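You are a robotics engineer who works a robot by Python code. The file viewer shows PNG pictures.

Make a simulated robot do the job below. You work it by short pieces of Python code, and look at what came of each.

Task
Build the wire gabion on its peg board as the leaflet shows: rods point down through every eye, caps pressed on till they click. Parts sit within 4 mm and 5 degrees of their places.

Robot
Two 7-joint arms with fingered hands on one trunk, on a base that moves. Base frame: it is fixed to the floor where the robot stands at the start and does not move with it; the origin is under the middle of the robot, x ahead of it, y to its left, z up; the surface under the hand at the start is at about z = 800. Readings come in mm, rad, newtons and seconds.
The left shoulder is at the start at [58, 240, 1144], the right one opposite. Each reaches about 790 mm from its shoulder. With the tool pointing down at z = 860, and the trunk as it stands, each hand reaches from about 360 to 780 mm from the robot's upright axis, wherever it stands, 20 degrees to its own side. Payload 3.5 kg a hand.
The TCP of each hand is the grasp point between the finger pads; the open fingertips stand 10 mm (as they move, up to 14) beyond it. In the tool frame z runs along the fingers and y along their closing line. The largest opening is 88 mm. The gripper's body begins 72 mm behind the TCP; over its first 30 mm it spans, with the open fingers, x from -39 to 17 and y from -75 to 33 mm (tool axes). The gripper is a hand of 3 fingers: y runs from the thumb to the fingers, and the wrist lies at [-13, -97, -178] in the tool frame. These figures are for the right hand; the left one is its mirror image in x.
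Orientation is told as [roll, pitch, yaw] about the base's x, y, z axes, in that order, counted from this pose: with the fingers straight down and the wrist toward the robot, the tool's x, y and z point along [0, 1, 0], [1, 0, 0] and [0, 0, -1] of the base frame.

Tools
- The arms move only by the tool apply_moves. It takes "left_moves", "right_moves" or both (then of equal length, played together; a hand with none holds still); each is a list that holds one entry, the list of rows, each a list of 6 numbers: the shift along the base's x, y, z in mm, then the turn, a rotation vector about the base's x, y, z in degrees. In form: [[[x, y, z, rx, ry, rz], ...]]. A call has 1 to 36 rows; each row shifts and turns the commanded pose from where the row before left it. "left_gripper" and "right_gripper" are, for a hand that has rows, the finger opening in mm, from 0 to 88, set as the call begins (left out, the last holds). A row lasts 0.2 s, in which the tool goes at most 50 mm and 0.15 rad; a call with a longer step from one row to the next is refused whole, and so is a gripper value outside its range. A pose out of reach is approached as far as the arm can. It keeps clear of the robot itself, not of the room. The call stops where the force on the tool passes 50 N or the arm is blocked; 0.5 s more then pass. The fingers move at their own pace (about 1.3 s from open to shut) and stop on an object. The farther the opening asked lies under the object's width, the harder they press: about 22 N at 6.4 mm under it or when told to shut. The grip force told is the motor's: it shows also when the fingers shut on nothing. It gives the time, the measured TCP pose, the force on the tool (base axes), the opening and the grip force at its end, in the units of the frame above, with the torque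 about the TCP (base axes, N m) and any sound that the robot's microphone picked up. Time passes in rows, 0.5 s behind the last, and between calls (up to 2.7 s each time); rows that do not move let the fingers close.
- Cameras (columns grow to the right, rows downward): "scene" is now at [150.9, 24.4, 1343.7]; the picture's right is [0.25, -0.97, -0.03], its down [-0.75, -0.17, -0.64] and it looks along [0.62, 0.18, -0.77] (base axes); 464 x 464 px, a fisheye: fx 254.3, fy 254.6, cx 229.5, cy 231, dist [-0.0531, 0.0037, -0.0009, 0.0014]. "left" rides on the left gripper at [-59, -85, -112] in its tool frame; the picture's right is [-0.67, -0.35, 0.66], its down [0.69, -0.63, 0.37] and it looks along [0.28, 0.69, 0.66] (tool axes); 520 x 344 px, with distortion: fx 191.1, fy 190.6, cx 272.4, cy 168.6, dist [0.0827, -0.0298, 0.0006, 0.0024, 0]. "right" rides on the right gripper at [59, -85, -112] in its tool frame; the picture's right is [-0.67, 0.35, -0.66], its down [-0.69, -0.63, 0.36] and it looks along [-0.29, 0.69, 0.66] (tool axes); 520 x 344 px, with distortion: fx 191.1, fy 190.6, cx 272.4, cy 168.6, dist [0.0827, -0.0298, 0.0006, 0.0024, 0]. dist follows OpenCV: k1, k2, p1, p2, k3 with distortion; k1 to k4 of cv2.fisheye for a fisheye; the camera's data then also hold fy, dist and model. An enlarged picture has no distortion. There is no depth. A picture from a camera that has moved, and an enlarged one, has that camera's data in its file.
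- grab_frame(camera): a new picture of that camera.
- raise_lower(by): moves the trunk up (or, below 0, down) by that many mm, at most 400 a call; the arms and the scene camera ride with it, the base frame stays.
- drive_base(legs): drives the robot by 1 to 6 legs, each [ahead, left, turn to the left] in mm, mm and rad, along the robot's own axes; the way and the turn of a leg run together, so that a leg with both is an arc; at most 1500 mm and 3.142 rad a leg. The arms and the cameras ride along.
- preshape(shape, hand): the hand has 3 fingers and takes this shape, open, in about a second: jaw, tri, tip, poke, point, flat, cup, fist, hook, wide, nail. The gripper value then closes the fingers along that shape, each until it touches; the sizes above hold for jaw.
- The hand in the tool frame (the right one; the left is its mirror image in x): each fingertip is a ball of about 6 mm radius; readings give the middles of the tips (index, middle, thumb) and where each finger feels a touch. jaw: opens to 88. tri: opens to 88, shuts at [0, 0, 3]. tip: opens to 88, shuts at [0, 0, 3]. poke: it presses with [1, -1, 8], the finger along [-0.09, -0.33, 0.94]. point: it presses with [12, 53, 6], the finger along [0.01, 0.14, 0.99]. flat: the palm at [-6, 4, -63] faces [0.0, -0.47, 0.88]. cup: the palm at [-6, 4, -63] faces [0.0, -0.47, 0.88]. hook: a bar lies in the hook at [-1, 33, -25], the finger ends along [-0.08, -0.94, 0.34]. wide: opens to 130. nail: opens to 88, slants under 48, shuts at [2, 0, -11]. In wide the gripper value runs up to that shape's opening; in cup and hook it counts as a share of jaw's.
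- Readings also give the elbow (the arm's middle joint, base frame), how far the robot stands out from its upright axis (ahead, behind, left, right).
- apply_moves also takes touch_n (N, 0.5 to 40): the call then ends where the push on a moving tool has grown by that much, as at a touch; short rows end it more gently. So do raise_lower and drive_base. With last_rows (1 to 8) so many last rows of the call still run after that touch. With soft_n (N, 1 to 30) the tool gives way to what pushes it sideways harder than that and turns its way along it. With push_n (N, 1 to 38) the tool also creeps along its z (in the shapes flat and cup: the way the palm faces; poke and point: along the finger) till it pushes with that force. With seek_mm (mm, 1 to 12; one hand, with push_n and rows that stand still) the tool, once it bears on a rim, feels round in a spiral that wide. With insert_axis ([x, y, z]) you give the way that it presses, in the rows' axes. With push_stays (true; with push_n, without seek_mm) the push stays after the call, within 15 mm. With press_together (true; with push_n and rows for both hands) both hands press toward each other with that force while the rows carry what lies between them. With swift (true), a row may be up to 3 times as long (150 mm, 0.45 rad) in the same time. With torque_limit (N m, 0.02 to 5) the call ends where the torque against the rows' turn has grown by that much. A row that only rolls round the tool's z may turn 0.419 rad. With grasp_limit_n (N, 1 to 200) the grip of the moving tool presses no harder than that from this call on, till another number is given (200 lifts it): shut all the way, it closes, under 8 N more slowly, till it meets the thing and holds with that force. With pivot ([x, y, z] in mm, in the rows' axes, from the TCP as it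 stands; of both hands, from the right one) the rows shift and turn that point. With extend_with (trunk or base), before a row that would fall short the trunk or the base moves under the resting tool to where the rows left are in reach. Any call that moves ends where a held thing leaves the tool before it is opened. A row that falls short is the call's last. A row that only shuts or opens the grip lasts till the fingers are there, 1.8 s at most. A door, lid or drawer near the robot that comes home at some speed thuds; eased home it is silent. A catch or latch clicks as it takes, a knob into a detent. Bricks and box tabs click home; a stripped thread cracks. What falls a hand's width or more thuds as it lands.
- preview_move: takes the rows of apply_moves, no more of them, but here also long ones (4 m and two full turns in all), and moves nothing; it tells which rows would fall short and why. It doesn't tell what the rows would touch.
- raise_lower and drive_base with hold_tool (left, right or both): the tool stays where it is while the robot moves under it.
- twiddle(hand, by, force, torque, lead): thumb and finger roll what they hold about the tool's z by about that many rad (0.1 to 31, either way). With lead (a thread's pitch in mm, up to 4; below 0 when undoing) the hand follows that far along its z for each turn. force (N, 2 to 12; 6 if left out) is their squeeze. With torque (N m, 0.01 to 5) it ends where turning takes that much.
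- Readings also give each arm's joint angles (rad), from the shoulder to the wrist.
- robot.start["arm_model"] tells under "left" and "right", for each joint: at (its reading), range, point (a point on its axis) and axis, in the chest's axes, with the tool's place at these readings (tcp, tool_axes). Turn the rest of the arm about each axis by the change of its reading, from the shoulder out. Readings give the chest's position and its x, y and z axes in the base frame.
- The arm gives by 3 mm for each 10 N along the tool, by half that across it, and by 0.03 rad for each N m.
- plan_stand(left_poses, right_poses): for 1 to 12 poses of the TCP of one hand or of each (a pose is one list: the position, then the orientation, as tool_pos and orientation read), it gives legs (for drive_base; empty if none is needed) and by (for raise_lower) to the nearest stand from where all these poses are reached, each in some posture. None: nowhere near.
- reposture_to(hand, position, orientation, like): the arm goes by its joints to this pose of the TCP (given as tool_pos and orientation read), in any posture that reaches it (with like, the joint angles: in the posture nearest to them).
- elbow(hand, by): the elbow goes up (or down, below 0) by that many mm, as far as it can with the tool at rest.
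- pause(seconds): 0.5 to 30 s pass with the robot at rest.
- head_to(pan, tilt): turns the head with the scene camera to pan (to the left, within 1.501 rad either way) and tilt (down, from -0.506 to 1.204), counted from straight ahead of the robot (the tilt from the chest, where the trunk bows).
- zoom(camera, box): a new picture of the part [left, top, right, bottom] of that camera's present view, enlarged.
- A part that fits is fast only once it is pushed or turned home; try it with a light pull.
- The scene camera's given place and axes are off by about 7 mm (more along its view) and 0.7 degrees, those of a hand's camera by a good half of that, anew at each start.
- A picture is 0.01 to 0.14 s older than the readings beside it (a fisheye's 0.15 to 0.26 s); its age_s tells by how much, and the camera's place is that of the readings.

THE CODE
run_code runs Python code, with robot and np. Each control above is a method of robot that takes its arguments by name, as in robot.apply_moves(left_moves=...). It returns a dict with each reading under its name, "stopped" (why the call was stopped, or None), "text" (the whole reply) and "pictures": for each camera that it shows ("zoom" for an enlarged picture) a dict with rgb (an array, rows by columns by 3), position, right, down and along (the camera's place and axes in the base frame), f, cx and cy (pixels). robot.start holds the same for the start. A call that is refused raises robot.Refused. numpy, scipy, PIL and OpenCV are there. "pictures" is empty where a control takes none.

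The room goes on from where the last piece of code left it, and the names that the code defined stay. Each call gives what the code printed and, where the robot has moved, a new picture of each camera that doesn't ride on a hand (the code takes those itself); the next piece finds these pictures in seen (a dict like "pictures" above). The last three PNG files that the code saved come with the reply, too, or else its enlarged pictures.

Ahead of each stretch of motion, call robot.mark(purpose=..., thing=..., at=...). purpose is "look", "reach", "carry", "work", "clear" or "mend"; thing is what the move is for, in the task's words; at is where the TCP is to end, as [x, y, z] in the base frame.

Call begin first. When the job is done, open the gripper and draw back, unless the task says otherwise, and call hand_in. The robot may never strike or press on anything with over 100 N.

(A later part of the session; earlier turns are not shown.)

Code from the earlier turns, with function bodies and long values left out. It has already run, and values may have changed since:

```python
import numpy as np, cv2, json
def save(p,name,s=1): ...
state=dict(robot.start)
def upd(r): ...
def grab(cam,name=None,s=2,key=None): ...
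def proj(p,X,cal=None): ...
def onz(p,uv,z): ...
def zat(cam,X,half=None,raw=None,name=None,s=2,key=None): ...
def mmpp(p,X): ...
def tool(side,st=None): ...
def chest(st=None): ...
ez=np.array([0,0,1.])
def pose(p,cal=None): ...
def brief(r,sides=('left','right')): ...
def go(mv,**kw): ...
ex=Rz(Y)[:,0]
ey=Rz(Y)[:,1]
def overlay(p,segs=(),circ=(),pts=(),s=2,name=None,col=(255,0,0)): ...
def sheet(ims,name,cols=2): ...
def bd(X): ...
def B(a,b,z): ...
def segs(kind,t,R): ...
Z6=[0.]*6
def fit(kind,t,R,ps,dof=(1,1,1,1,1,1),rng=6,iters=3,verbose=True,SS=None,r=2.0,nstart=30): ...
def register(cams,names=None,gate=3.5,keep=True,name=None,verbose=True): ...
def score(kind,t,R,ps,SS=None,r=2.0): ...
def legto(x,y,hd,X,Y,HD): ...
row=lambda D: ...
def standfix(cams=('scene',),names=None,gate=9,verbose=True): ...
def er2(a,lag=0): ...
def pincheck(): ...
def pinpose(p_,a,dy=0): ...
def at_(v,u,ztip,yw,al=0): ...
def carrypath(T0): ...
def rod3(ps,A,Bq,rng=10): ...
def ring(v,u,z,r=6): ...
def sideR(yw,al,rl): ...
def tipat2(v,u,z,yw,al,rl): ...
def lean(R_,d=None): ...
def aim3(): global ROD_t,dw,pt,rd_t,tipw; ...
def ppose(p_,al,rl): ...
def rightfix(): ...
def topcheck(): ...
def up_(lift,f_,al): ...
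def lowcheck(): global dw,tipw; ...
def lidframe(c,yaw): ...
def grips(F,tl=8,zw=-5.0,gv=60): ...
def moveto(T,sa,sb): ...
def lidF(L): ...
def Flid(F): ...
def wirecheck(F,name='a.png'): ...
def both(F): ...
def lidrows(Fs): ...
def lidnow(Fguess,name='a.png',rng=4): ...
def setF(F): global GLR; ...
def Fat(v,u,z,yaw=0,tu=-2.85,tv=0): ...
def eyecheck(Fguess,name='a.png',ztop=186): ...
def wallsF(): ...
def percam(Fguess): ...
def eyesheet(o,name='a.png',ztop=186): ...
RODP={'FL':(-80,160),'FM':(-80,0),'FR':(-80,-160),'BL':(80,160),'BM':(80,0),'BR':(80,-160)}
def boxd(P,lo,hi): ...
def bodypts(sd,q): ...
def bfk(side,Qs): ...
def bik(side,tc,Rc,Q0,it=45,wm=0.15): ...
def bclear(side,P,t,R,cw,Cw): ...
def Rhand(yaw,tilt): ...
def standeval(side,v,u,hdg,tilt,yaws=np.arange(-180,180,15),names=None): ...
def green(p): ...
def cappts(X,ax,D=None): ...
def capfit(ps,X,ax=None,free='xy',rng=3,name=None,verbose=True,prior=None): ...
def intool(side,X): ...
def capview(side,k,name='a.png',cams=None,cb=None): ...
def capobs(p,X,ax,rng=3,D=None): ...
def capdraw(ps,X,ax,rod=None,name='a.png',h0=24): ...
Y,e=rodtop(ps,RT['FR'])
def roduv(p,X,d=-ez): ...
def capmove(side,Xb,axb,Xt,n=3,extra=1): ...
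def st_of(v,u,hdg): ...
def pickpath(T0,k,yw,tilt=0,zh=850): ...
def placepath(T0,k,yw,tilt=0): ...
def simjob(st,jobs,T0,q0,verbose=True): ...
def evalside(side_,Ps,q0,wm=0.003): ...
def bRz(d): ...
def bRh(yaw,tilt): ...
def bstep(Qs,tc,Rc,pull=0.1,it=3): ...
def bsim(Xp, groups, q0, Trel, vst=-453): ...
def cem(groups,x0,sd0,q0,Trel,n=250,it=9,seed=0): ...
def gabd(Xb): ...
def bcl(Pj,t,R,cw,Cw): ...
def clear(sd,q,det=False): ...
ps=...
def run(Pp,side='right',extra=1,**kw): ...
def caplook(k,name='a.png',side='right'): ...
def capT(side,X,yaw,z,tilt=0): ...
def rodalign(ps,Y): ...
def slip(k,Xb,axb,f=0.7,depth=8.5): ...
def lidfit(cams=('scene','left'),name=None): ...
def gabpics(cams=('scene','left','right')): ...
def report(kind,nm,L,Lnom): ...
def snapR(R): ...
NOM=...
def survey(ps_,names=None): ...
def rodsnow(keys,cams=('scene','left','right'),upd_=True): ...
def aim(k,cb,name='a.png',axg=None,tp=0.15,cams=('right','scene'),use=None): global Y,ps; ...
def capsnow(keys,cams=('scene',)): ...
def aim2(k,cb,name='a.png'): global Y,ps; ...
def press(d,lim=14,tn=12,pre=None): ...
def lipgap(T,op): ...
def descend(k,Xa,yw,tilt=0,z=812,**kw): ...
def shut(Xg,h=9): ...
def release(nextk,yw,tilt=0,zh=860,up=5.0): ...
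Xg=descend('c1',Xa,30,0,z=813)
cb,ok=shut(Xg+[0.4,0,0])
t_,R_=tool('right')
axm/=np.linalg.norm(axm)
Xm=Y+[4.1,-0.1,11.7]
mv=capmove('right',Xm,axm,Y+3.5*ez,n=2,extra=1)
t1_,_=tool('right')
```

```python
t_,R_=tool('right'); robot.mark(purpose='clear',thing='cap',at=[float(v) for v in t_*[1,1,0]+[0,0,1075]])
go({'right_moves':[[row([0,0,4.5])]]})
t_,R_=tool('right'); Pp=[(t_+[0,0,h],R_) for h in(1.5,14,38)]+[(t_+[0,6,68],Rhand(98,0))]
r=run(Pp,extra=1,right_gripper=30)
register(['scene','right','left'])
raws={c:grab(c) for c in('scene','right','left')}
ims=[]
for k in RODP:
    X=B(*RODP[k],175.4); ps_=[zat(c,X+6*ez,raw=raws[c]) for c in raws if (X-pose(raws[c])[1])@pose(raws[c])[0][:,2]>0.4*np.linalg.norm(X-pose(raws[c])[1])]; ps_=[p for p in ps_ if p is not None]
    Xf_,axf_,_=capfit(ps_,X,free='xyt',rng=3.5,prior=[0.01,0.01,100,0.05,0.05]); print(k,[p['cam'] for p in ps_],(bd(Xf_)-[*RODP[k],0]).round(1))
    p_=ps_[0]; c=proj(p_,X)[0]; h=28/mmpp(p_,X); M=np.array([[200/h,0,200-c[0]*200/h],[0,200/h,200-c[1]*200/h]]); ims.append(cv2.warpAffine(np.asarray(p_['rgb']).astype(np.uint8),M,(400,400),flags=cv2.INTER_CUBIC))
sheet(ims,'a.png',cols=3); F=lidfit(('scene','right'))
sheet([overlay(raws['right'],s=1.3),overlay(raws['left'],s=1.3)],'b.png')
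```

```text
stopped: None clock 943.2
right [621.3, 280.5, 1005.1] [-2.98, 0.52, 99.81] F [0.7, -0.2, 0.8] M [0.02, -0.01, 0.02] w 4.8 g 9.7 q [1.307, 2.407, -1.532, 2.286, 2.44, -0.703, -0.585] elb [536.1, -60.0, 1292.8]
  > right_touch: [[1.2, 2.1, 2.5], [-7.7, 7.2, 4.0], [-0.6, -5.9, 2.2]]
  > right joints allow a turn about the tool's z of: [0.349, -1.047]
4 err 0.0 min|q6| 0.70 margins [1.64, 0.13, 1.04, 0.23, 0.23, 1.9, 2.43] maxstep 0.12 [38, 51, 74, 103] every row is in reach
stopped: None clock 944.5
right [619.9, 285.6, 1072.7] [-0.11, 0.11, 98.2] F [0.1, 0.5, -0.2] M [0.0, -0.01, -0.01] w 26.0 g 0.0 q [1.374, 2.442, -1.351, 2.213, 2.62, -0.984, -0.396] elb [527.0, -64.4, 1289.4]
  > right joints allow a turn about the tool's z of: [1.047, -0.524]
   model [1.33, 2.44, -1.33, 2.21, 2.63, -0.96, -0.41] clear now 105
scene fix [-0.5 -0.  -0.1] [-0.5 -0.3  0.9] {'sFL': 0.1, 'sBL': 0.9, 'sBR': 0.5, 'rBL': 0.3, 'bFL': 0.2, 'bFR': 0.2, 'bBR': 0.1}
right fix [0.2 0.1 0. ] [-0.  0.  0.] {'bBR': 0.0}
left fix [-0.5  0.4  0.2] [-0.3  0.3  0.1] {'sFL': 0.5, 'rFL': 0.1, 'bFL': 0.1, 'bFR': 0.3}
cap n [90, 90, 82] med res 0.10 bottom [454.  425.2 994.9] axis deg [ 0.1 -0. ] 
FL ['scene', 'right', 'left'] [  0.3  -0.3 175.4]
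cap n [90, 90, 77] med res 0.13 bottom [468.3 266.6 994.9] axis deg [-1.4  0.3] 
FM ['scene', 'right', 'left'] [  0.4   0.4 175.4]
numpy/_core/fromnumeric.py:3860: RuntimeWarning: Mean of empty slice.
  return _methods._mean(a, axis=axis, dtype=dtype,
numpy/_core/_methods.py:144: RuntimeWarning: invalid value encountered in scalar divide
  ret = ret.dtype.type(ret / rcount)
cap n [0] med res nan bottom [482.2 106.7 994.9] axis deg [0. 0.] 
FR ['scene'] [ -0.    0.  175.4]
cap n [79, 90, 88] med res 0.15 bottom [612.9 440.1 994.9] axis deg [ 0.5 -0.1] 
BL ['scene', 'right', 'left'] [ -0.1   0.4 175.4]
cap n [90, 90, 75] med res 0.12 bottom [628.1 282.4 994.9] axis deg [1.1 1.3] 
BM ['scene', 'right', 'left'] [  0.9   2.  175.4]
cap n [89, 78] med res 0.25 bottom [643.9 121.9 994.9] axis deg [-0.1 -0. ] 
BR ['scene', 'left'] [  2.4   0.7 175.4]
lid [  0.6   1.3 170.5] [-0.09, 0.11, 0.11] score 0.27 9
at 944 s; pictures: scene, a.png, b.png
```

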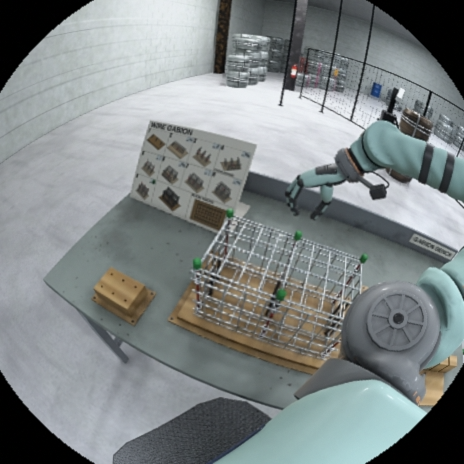

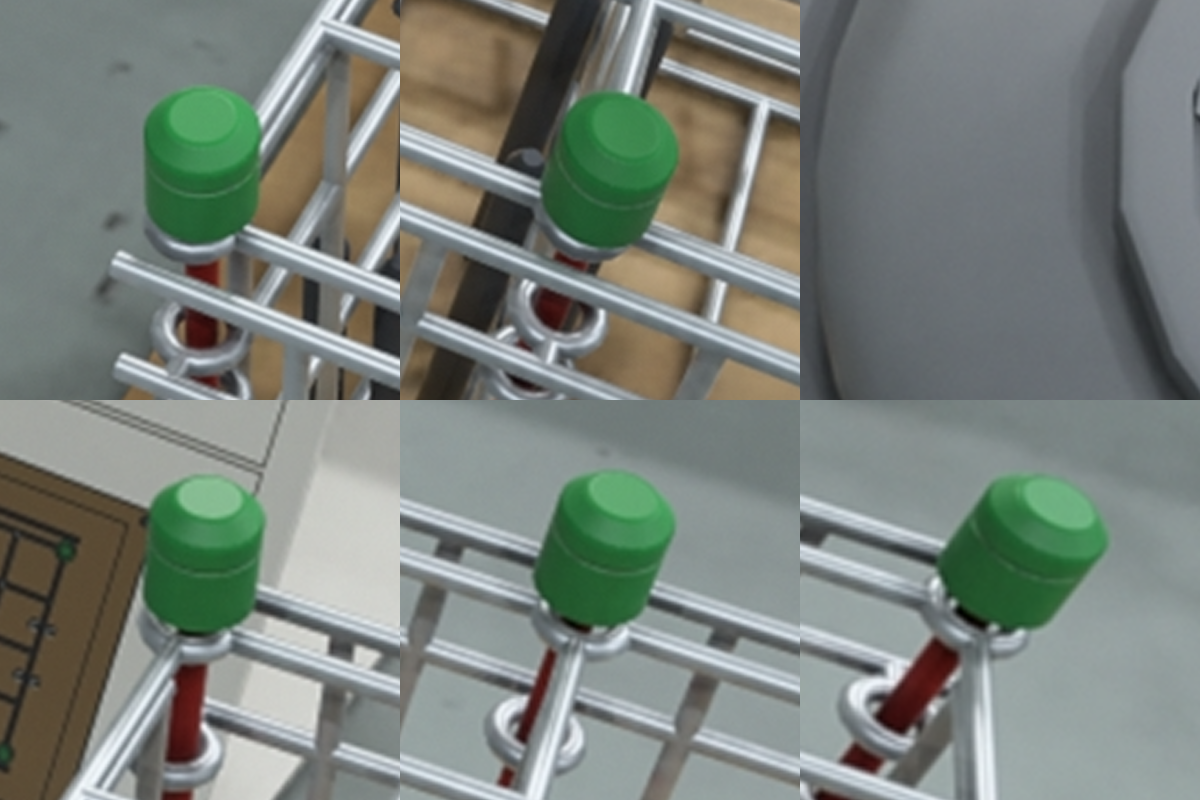

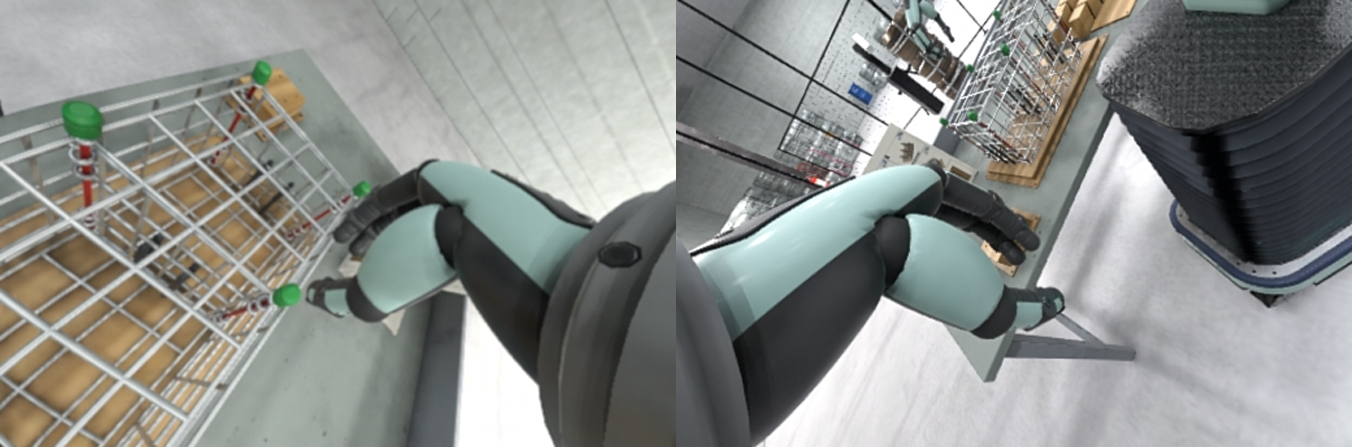

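```python
for k in RODP:
    X=B(*RODP[k],175.4); ps_=[zat(c,X+6*ez,raw=raws[c]) for c in raws if (X-pose(raws[c])[1])@pose(raws[c])[0][:,2]>0.3*np.linalg.norm(X-pose(raws[c])[1])]; ps_=[p for p in ps_ if p is not None]
    if k=='FR': ps_=[p for p in ps_ if p['cam']!='scene']
    if len(ps_)<2: print(k,[p['cam'] for p in ps_]); continue
    Xf_,axf_,_=capfit(ps_,X,free='xyz',rng=3,verbose=False); print(k,[p['cam'] for p in ps_],(bd(Xf_)-[*RODP[k],0]).round(1))
gp_=gabpics(); print([p['cam'] for p in gp_])
DOF={'wall':(1,0,1,1,1,0),'cross':(1,0,1,1,1,0),'flat':(1,1,0,0,0,1)}
def survey(ps_,names=None):
    out={}
    for nm in names or NOM:
        kind,Ln=NOM[nm]; L=fit(kind,*Ln,ps_,dof=DOF[kind],rng=2.5,verbose=False,nstart=16); out[nm]=L; print('score %.2f'%score(kind,*L,ps_),end=' '); report(kind,nm,L,Ln)
    return out
SV=survey(gp_)
S_=sum([segs(NOM[n][0],*SV[n]) for n in('XL','XM','XR')],[])
pp=[zat('scene',B(0,0,90),half=105),zat('right',B(0,60,90),half=170)]
sheet([overlay(p,S_,s=1.5) for p in pp],'a.png')
```

```text
FL ['scene', 'right', 'left'] [  0.3  -0.3 175.2]
FM ['scene', 'right', 'left'] [  0.1   0.6 175. ]
FR []
BL ['scene', 'right', 'left'] [ -0.    0.4 175.1]
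BM ['scene', 'right', 'left'] [  1.    2.1 175.7]
BR ['scene', 'right', 'left'] [  2.5   0.6 175.3]
['scene', 'scene', 'scene', 'scene', 'scene', 'scene', 'scene', 'scene', 'scene', 'left', 'left', 'left', 'left', 'left', 'left', 'left', 'left', 'left', 'right', 'right', 'right', 'right', 'right', 'right']
score 0.28 WF centre err [-1.1 -0.7  0. ] ang 0.2 corners [([-90, -168, 2], [-0.7, -0.7, -0.0]), ([-90, -168, 170], [-0.5, -0.7, -0.0]), ([-90, 168, 2], [-1.6, -0.7, 0.0]), ([-90, 168, 170], [-1.4, -0.7, 0.0])]
score 0.24 WB centre err [0.5 1.5 0. ] ang 0.3 corners [([90, 168, 2], [0.4, 1.5, -0.0]), ([90, 168, 170], [-0.3, 1.5, -0.0]), ([90, -168, 2], [1.2, 1.5, 0.0]), ([90, -168, 170], [0.5, 1.5, 0.0])]
score 0.18 XL centre err [ 0.6  0.6 -0. ] ang 0.5 corners [([-68, 160, 7], [0.6, -0.3, 0.0]), ([-68, 160, 167], [0.6, 0.6, -0.0]), ([68, 160, 7], [0.6, 0.6, -0.0]), ([68, 160, 167], [0.6, 1.5, -0.0])]
score 0.15 XM centre err [0.5 1.1 0. ] ang 0.6 corners [([-68, 0, 7], [0.5, 0.5, -0.0]), ([-68, 0, 167], [0.5, 0.4, -0.0]), ([68, 0, 7], [0.5, 1.8, 0.0]), ([68, 0, 167], [0.5, 1.8, 0.0])]
score 0.17 XR centre err [-1.1  1.3  0. ] ang 0.2 corners [([-68, -160, 7], [-1.1, 1.1, 0.0]), ([-68, -160, 167], [-1.1, 1.1, 0.0]), ([68, -160, 7], [-1.1, 1.4, -0.0]), ([68, -160, 167], [-1.1, 1.5, -0.0])]
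score 0.20 FLOOR centre err [-0.7  0.9  0. ] ang 0.0 corners [([80, 160, 2], [-0.8, 1.0, 0.0]), ([-80, 160, 2], [-0.8, 0.9, 0.0]), ([80, -160, 2], [-0.6, 1.0, 0.0]), ([-80, -160, 2], [-0.6, 0.9, 0.0])]
at 944 s; pictures: a.png
```

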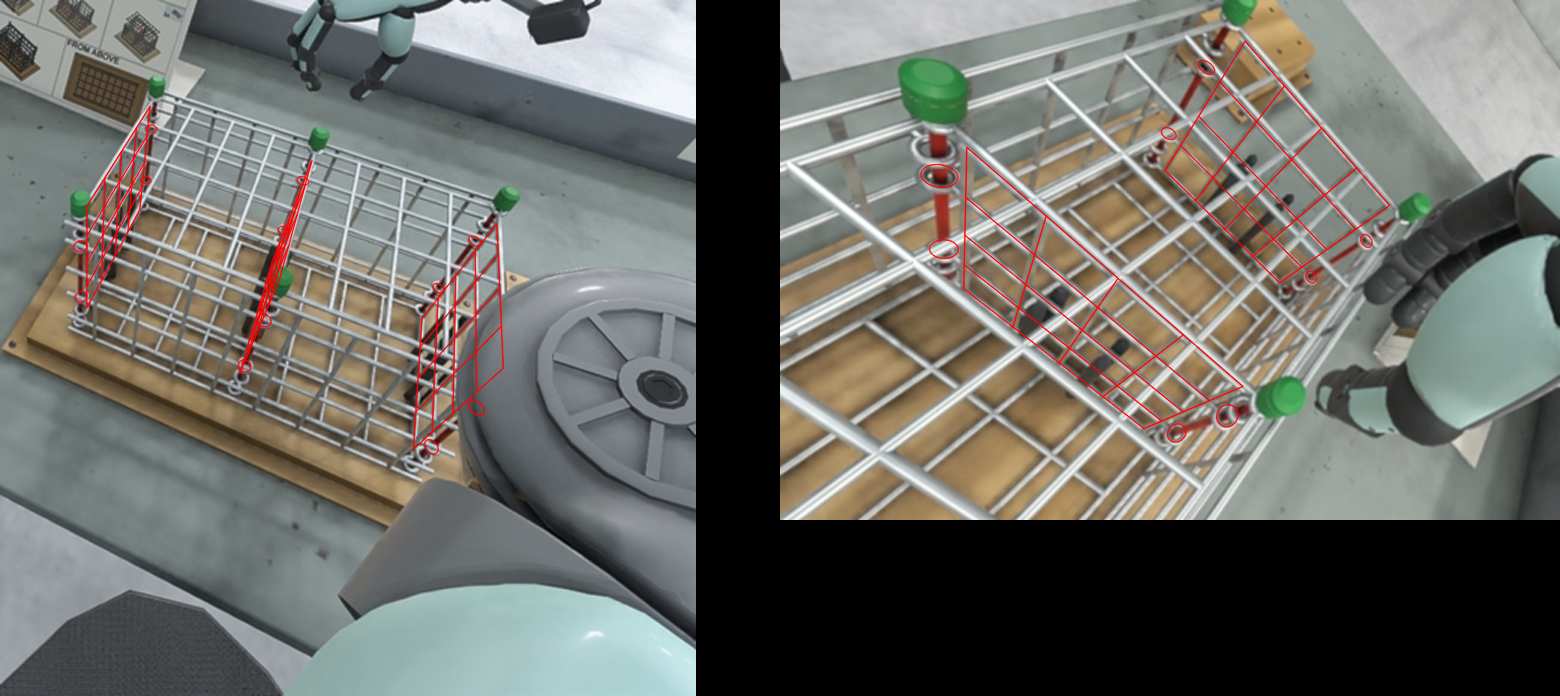

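```python
x,y,hd=state['robot x, y, heading']; ST3=st_of(-640,-60,35); leg=legto(x,y,hd,ST3[0],ST3[1],np.radians(ST3[2]))
Te=moveto(tool('right'),(x,y,np.degrees(hd)),ST3); Tl=moveto(tool('left'),(x,y,np.degrees(hd)),ST3); print(leg,bd(Te[0]).round(0),bd(Tl[0]).round(0))
robot.mark(purpose='clear',thing='gabion',at=[float(v) for v in Te[0]])
r=upd(robot.drive_base(legs=[leg])); brief(r); state['stand']+=1; c_,C_=chest()
standfix(('scene',)); register(['scene','right','left'])
raws={c:grab(c) for c in('scene','right','left')}; ims=[]
for k in RODP:
    X=B(*RODP[k],175.4); ps_=[zat(c,X+6*ez,raw=raws[c]) for c in raws if (X-pose(raws[c])[1])@pose(raws[c])[0][:,2]>0.4*np.linalg.norm(X-pose(raws[c])[1])]; ps_=[p for p in ps_ if p is not None]
    Xf_,axf_,_=capfit(ps_,X,free='xyz',rng=3.5,verbose=False); print(k,[p['cam'] for p in ps_],(bd(Xf_)-[*RODP[k],0]).round(1))
F=lidfit(('scene','right')); gp_=gabpics(); SV=survey(gp_)
save(zat('scene',B(0,0,90),half=85),'a.png',2)
sheet([overlay(raws['right'],s=1.3),overlay(raws['left'],s=1.3)],'b.png')
```

```text
[-121.75508112562007, 145.81581949429824, -0.45477390409987506] [-136. -225.  253.] [-493.  349.  269.]
stopped: None clock 946.8
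left [22.5, 576.1, 1090.2] [0.0, -0.06, -49.96] F [-1.0, 0.2, -0.7] M [0.01, -0.01, -0.03] w 26.5 g 0.1 q [2.15, 1.798, -1.852, 2.152, -1.051, 1.312, 1.752] elb [-315.7, 629.2, 1278.8]
right [431.3, 35.5, 1072.8] [-0.17, 0.11, 72.36] F [1.0, -0.5, 0.4] M [0.01, 0.03, 0.04] w 27.9 g 0.1 q [1.374, 2.44, -1.351, 2.211, 2.62, -0.983, -0.398] elb [188.7, -242.7, 1291.9]
{'sFL': [0.8, -0.4], 'sFR': [0.8, 0.4], 'sBL': [-1.2, -2.1], 'rFL': [1.1, 0.1], 'bFL': [1.2, -0.3], 'bFR': [1.1, -0.4], 'bBR': [0.6, -0.0]}
scene fix [ 0.1 -0.8 -0.1] [-1.7 -0.1  0.2] {'sFL': 0.2, 'sFR': 0.2, 'sBL': 1.8, 'rFL': 0.2, 'bFL': 0.2, 'bFR': 0.2, 'bBR': 0.4}
right fix [-1.2  0.2 -0.8] [-0.  -1.  -0.1] {'sFL': 0.3, 'sFR': 0.0, 'sBR': 0.4, 'rFL': 0.2, 'rBL': 0.3, 'bFL': 0.1, 'bFR': 0.2, 'bBR': 0.2}
left fix [-0.3  0.3 -1.3] [-0.  -0.3 -0.1] {'rFL': 0.0, 'bFL': 0.0}
FL ['scene', 'right', 'left'] [  0.4  -0.4 175.1]
FM ['scene', 'right', 'left'] [ -0.1   0.4 175.2]
FR ['scene', 'right', 'left'] [  0.1   0.3 175.3]
BL ['scene', 'right', 'left'] [  0.2  -0.  175.6]
BM ['scene', 'right', 'left'] [  8.3   1.  171.3]
BR ['scene', 'right', 'left'] [  2.6   0.4 175.3]
lid [  1.1   1.  170. ] [-0.03, -0.06, 0.02] score 0.23 10
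score 0.23 WF centre err [-1.1 -0.8  0. ] ang 0.1 corners [([-90, -168, 2], [-0.7, -0.8, 0.0]), ([-90, -168, 170], [-0.8, -0.8, 0.0]), ([-90, 168, 2], [-1.4, -0.8, -0.0]), ([-90, 168, 170], [-1.5, -0.8, -0.0])]
score 0.15 WB centre err [0.5 1.3 0. ] ang 0.2 corners [([90, 168, 2], [0.0, 1.3, 0.0]), ([90, 168, 170], [0.0, 1.3, 0.0]), ([90, -168, 2], [0.9, 1.3, -0.0]), ([90, -168, 170], [1.0, 1.3, -0.0])]
score 0.08 XL centre err [ 0.9  0.6 -0. ] ang 0.5 corners [([-68, 160, 7], [0.9, 0.1, 0.0]), ([-68, 160, 167], [0.9, 1.4, -0.0]), ([68, 160, 7], [0.9, -0.2, 0.0]), ([68, 160, 167], [0.9, 1.1, -0.0])]
score 0.10 XM centre err [ 1.2  0.6 -0. ] ang 0.5 corners [([-68, 0, 7], [1.2, 1.0, -0.0]), ([-68, 0, 167], [1.2, 1.2, -0.0]), ([68, 0, 7], [1.2, -0.1, 0.0]), ([68, 0, 167], [1.2, 0.2, 0.0])]
score 0.14 XR centre err [0.  0.6 0. ] ang 0.3 corners [([-68, -160, 7], [0.0, 0.5, -0.0]), ([-68, -160, 167], [0.0, 0.1, -0.0]), ([68, -160, 7], [0.0, 1.1, 0.0]), ([68, -160, 167], [0.0, 0.8, 0.0])]
score 0.13 FLOOR centre err [-4.1  1.   0. ] ang 0.1 corners [([80, 160, 2], [-3.9, 0.9, 0.0]), ([-80, 160, 2], [-3.9, 1.1, 0.0]), ([80, -160, 2], [-4.3, 0.9, 0.0]), ([-80, -160, 2], [-4.3, 1.1, 0.0])]
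at 947 s; pictures: scene, a.png, b.png
```

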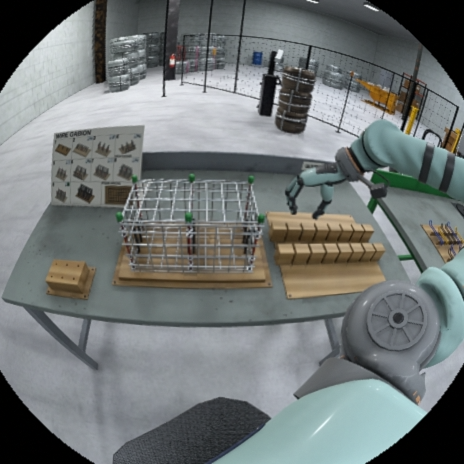

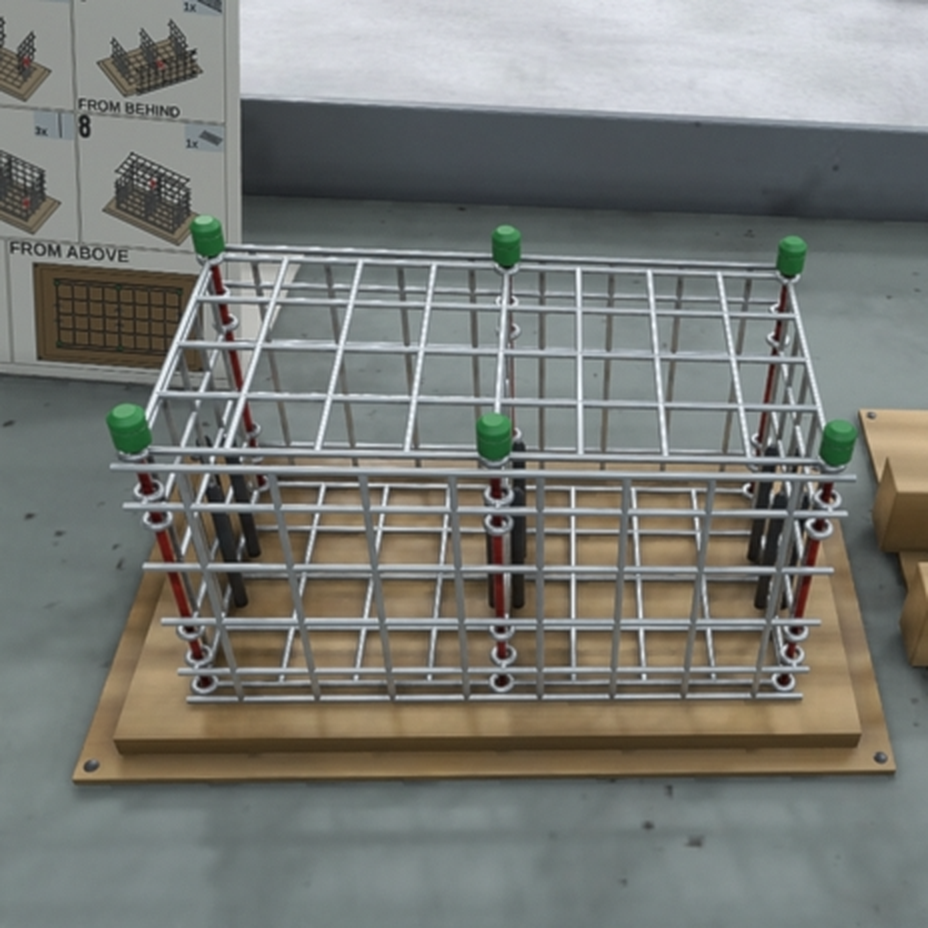

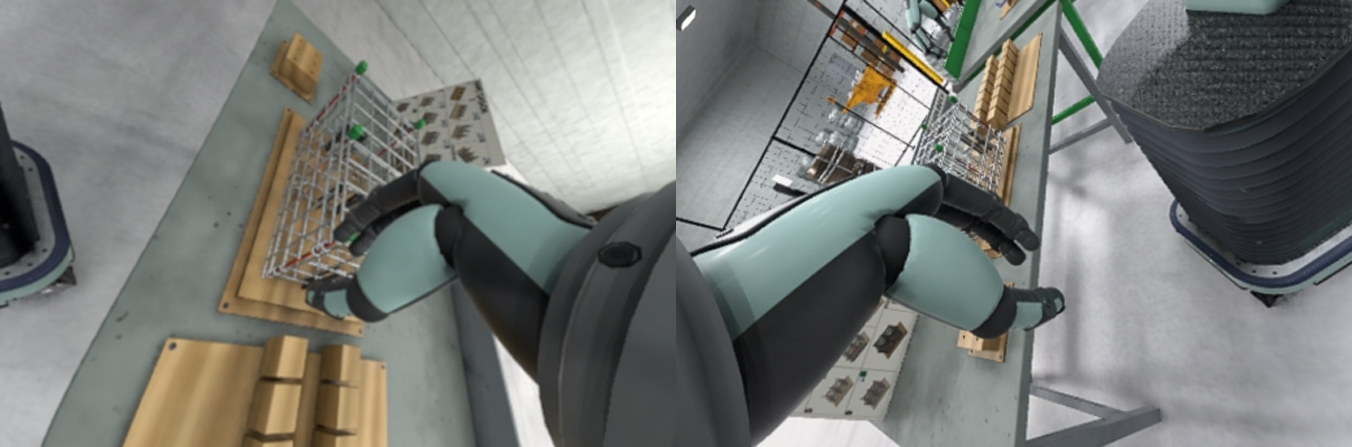

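```python
capsnow(list(RODP))
pf=[zat('scene',B(v,u,2),half=39,raw=raws['scene']) for v in(-45,45) for u in(-110,0,110)]
for dv in(0,-2,-4):
    Ln=NOM['FLOOR'][1]; print('floor score at',dv,round(score('flat',Ln[0]+dv*ex+0.9*ey,Ln[1],pf),3))
L=fit('flat',*NOM['FLOOR'][1],pf,dof=DOF['flat'],rng=3,verbose=False,nstart=16); report('flat','FLOOR',L,NOM['FLOOR'][1])
ims=[]
for k,(v,u) in RODP.items():
    col=[]
    for z in(150,25):
        X=B(v,u,z); p_=zat('scene',X,half=39,raw=raws['scene']); c=proj(p_,X)[0]; h=42/mmpp(p_,X); M=np.array([[200/h,0,115-c[0]*200/h],[0,200/h,200-c[1]*200/h]]); im=cv2.warpAffine(np.asarray(p_['rgb']).astype(np.uint8),M,(230,400),flags=cv2.INTER_CUBIC); cv2.putText(im,k,(4,16),0,0.6,(255,255,0),1); col.append(im)
    ims.append(np.vstack(col))
sheet(ims,'a.png',cols=6)
sheet([overlay(p,segs('flat',*L),s=1.0) for p in pf[:3]],'b.png',cols=3)
```

```text
FL [  0.5  -0.4 175.4]; FM [ -0.3   0.2 175.4]; FR [ -0.1   0.1 175.4]; BL [  0.5   0.1 175.4]; BM [  2.1   0.9 175.4]; BR [  2.6   0.6 175.4]; 
floor score at 0 0.213
floor score at -2 0.13
floor score at -4 0.212
FLOOR centre err [-4.1  0.9  0. ] ang 0.0 corners [([80, 160, 2], [-4.1, 0.9, 0.0]), ([-80, 160, 2], [-4.1, 0.9, 0.0]), ([80, -160, 2], [-4.0, 0.9, 0.0]), ([-80, -160, 2], [-4.0, 0.9, 0.0])]
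at 947 s; pictures: a.png, b.png
```

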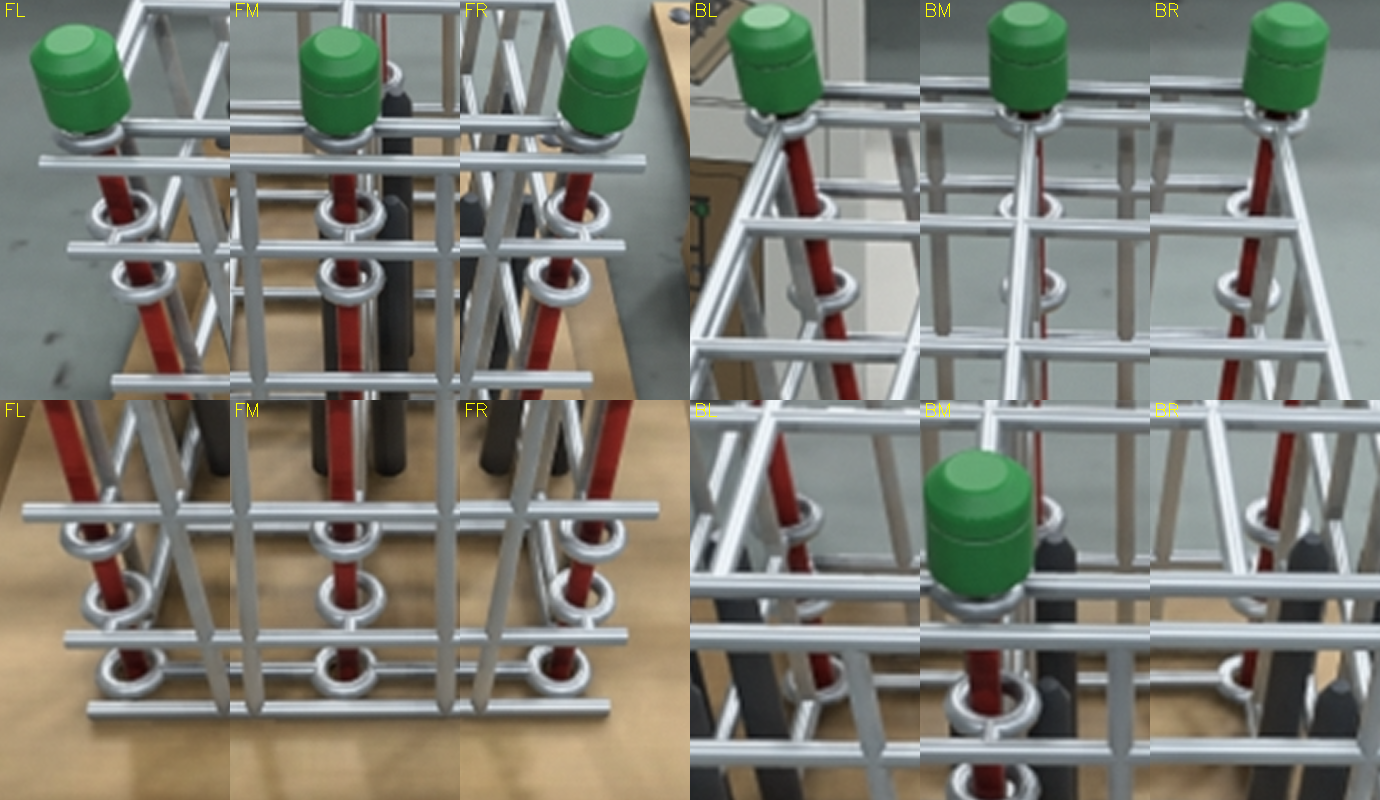

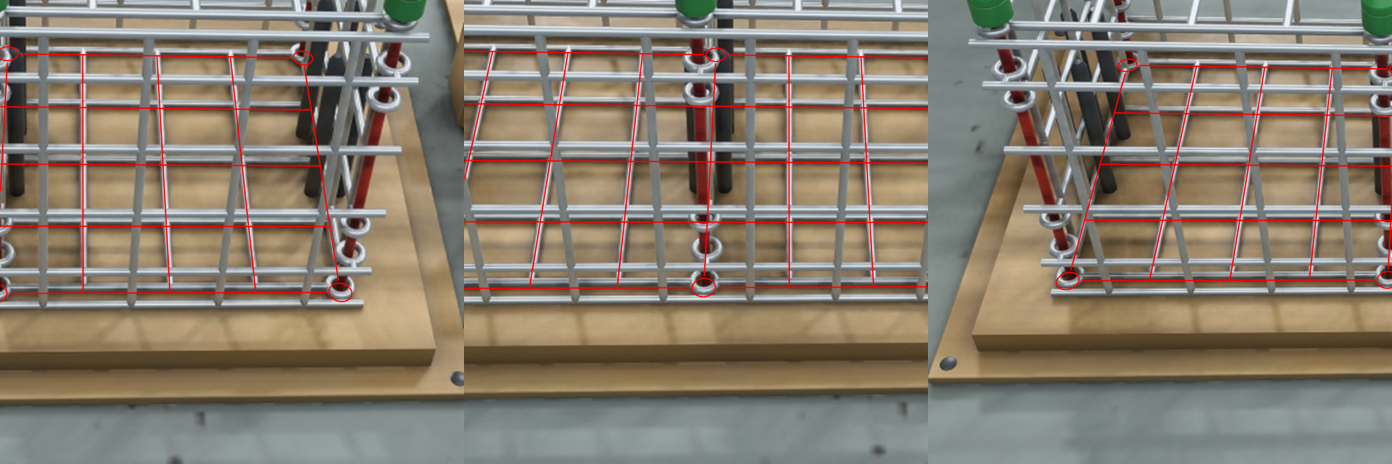

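Request:
hand_in()

```text
Handed in.
```

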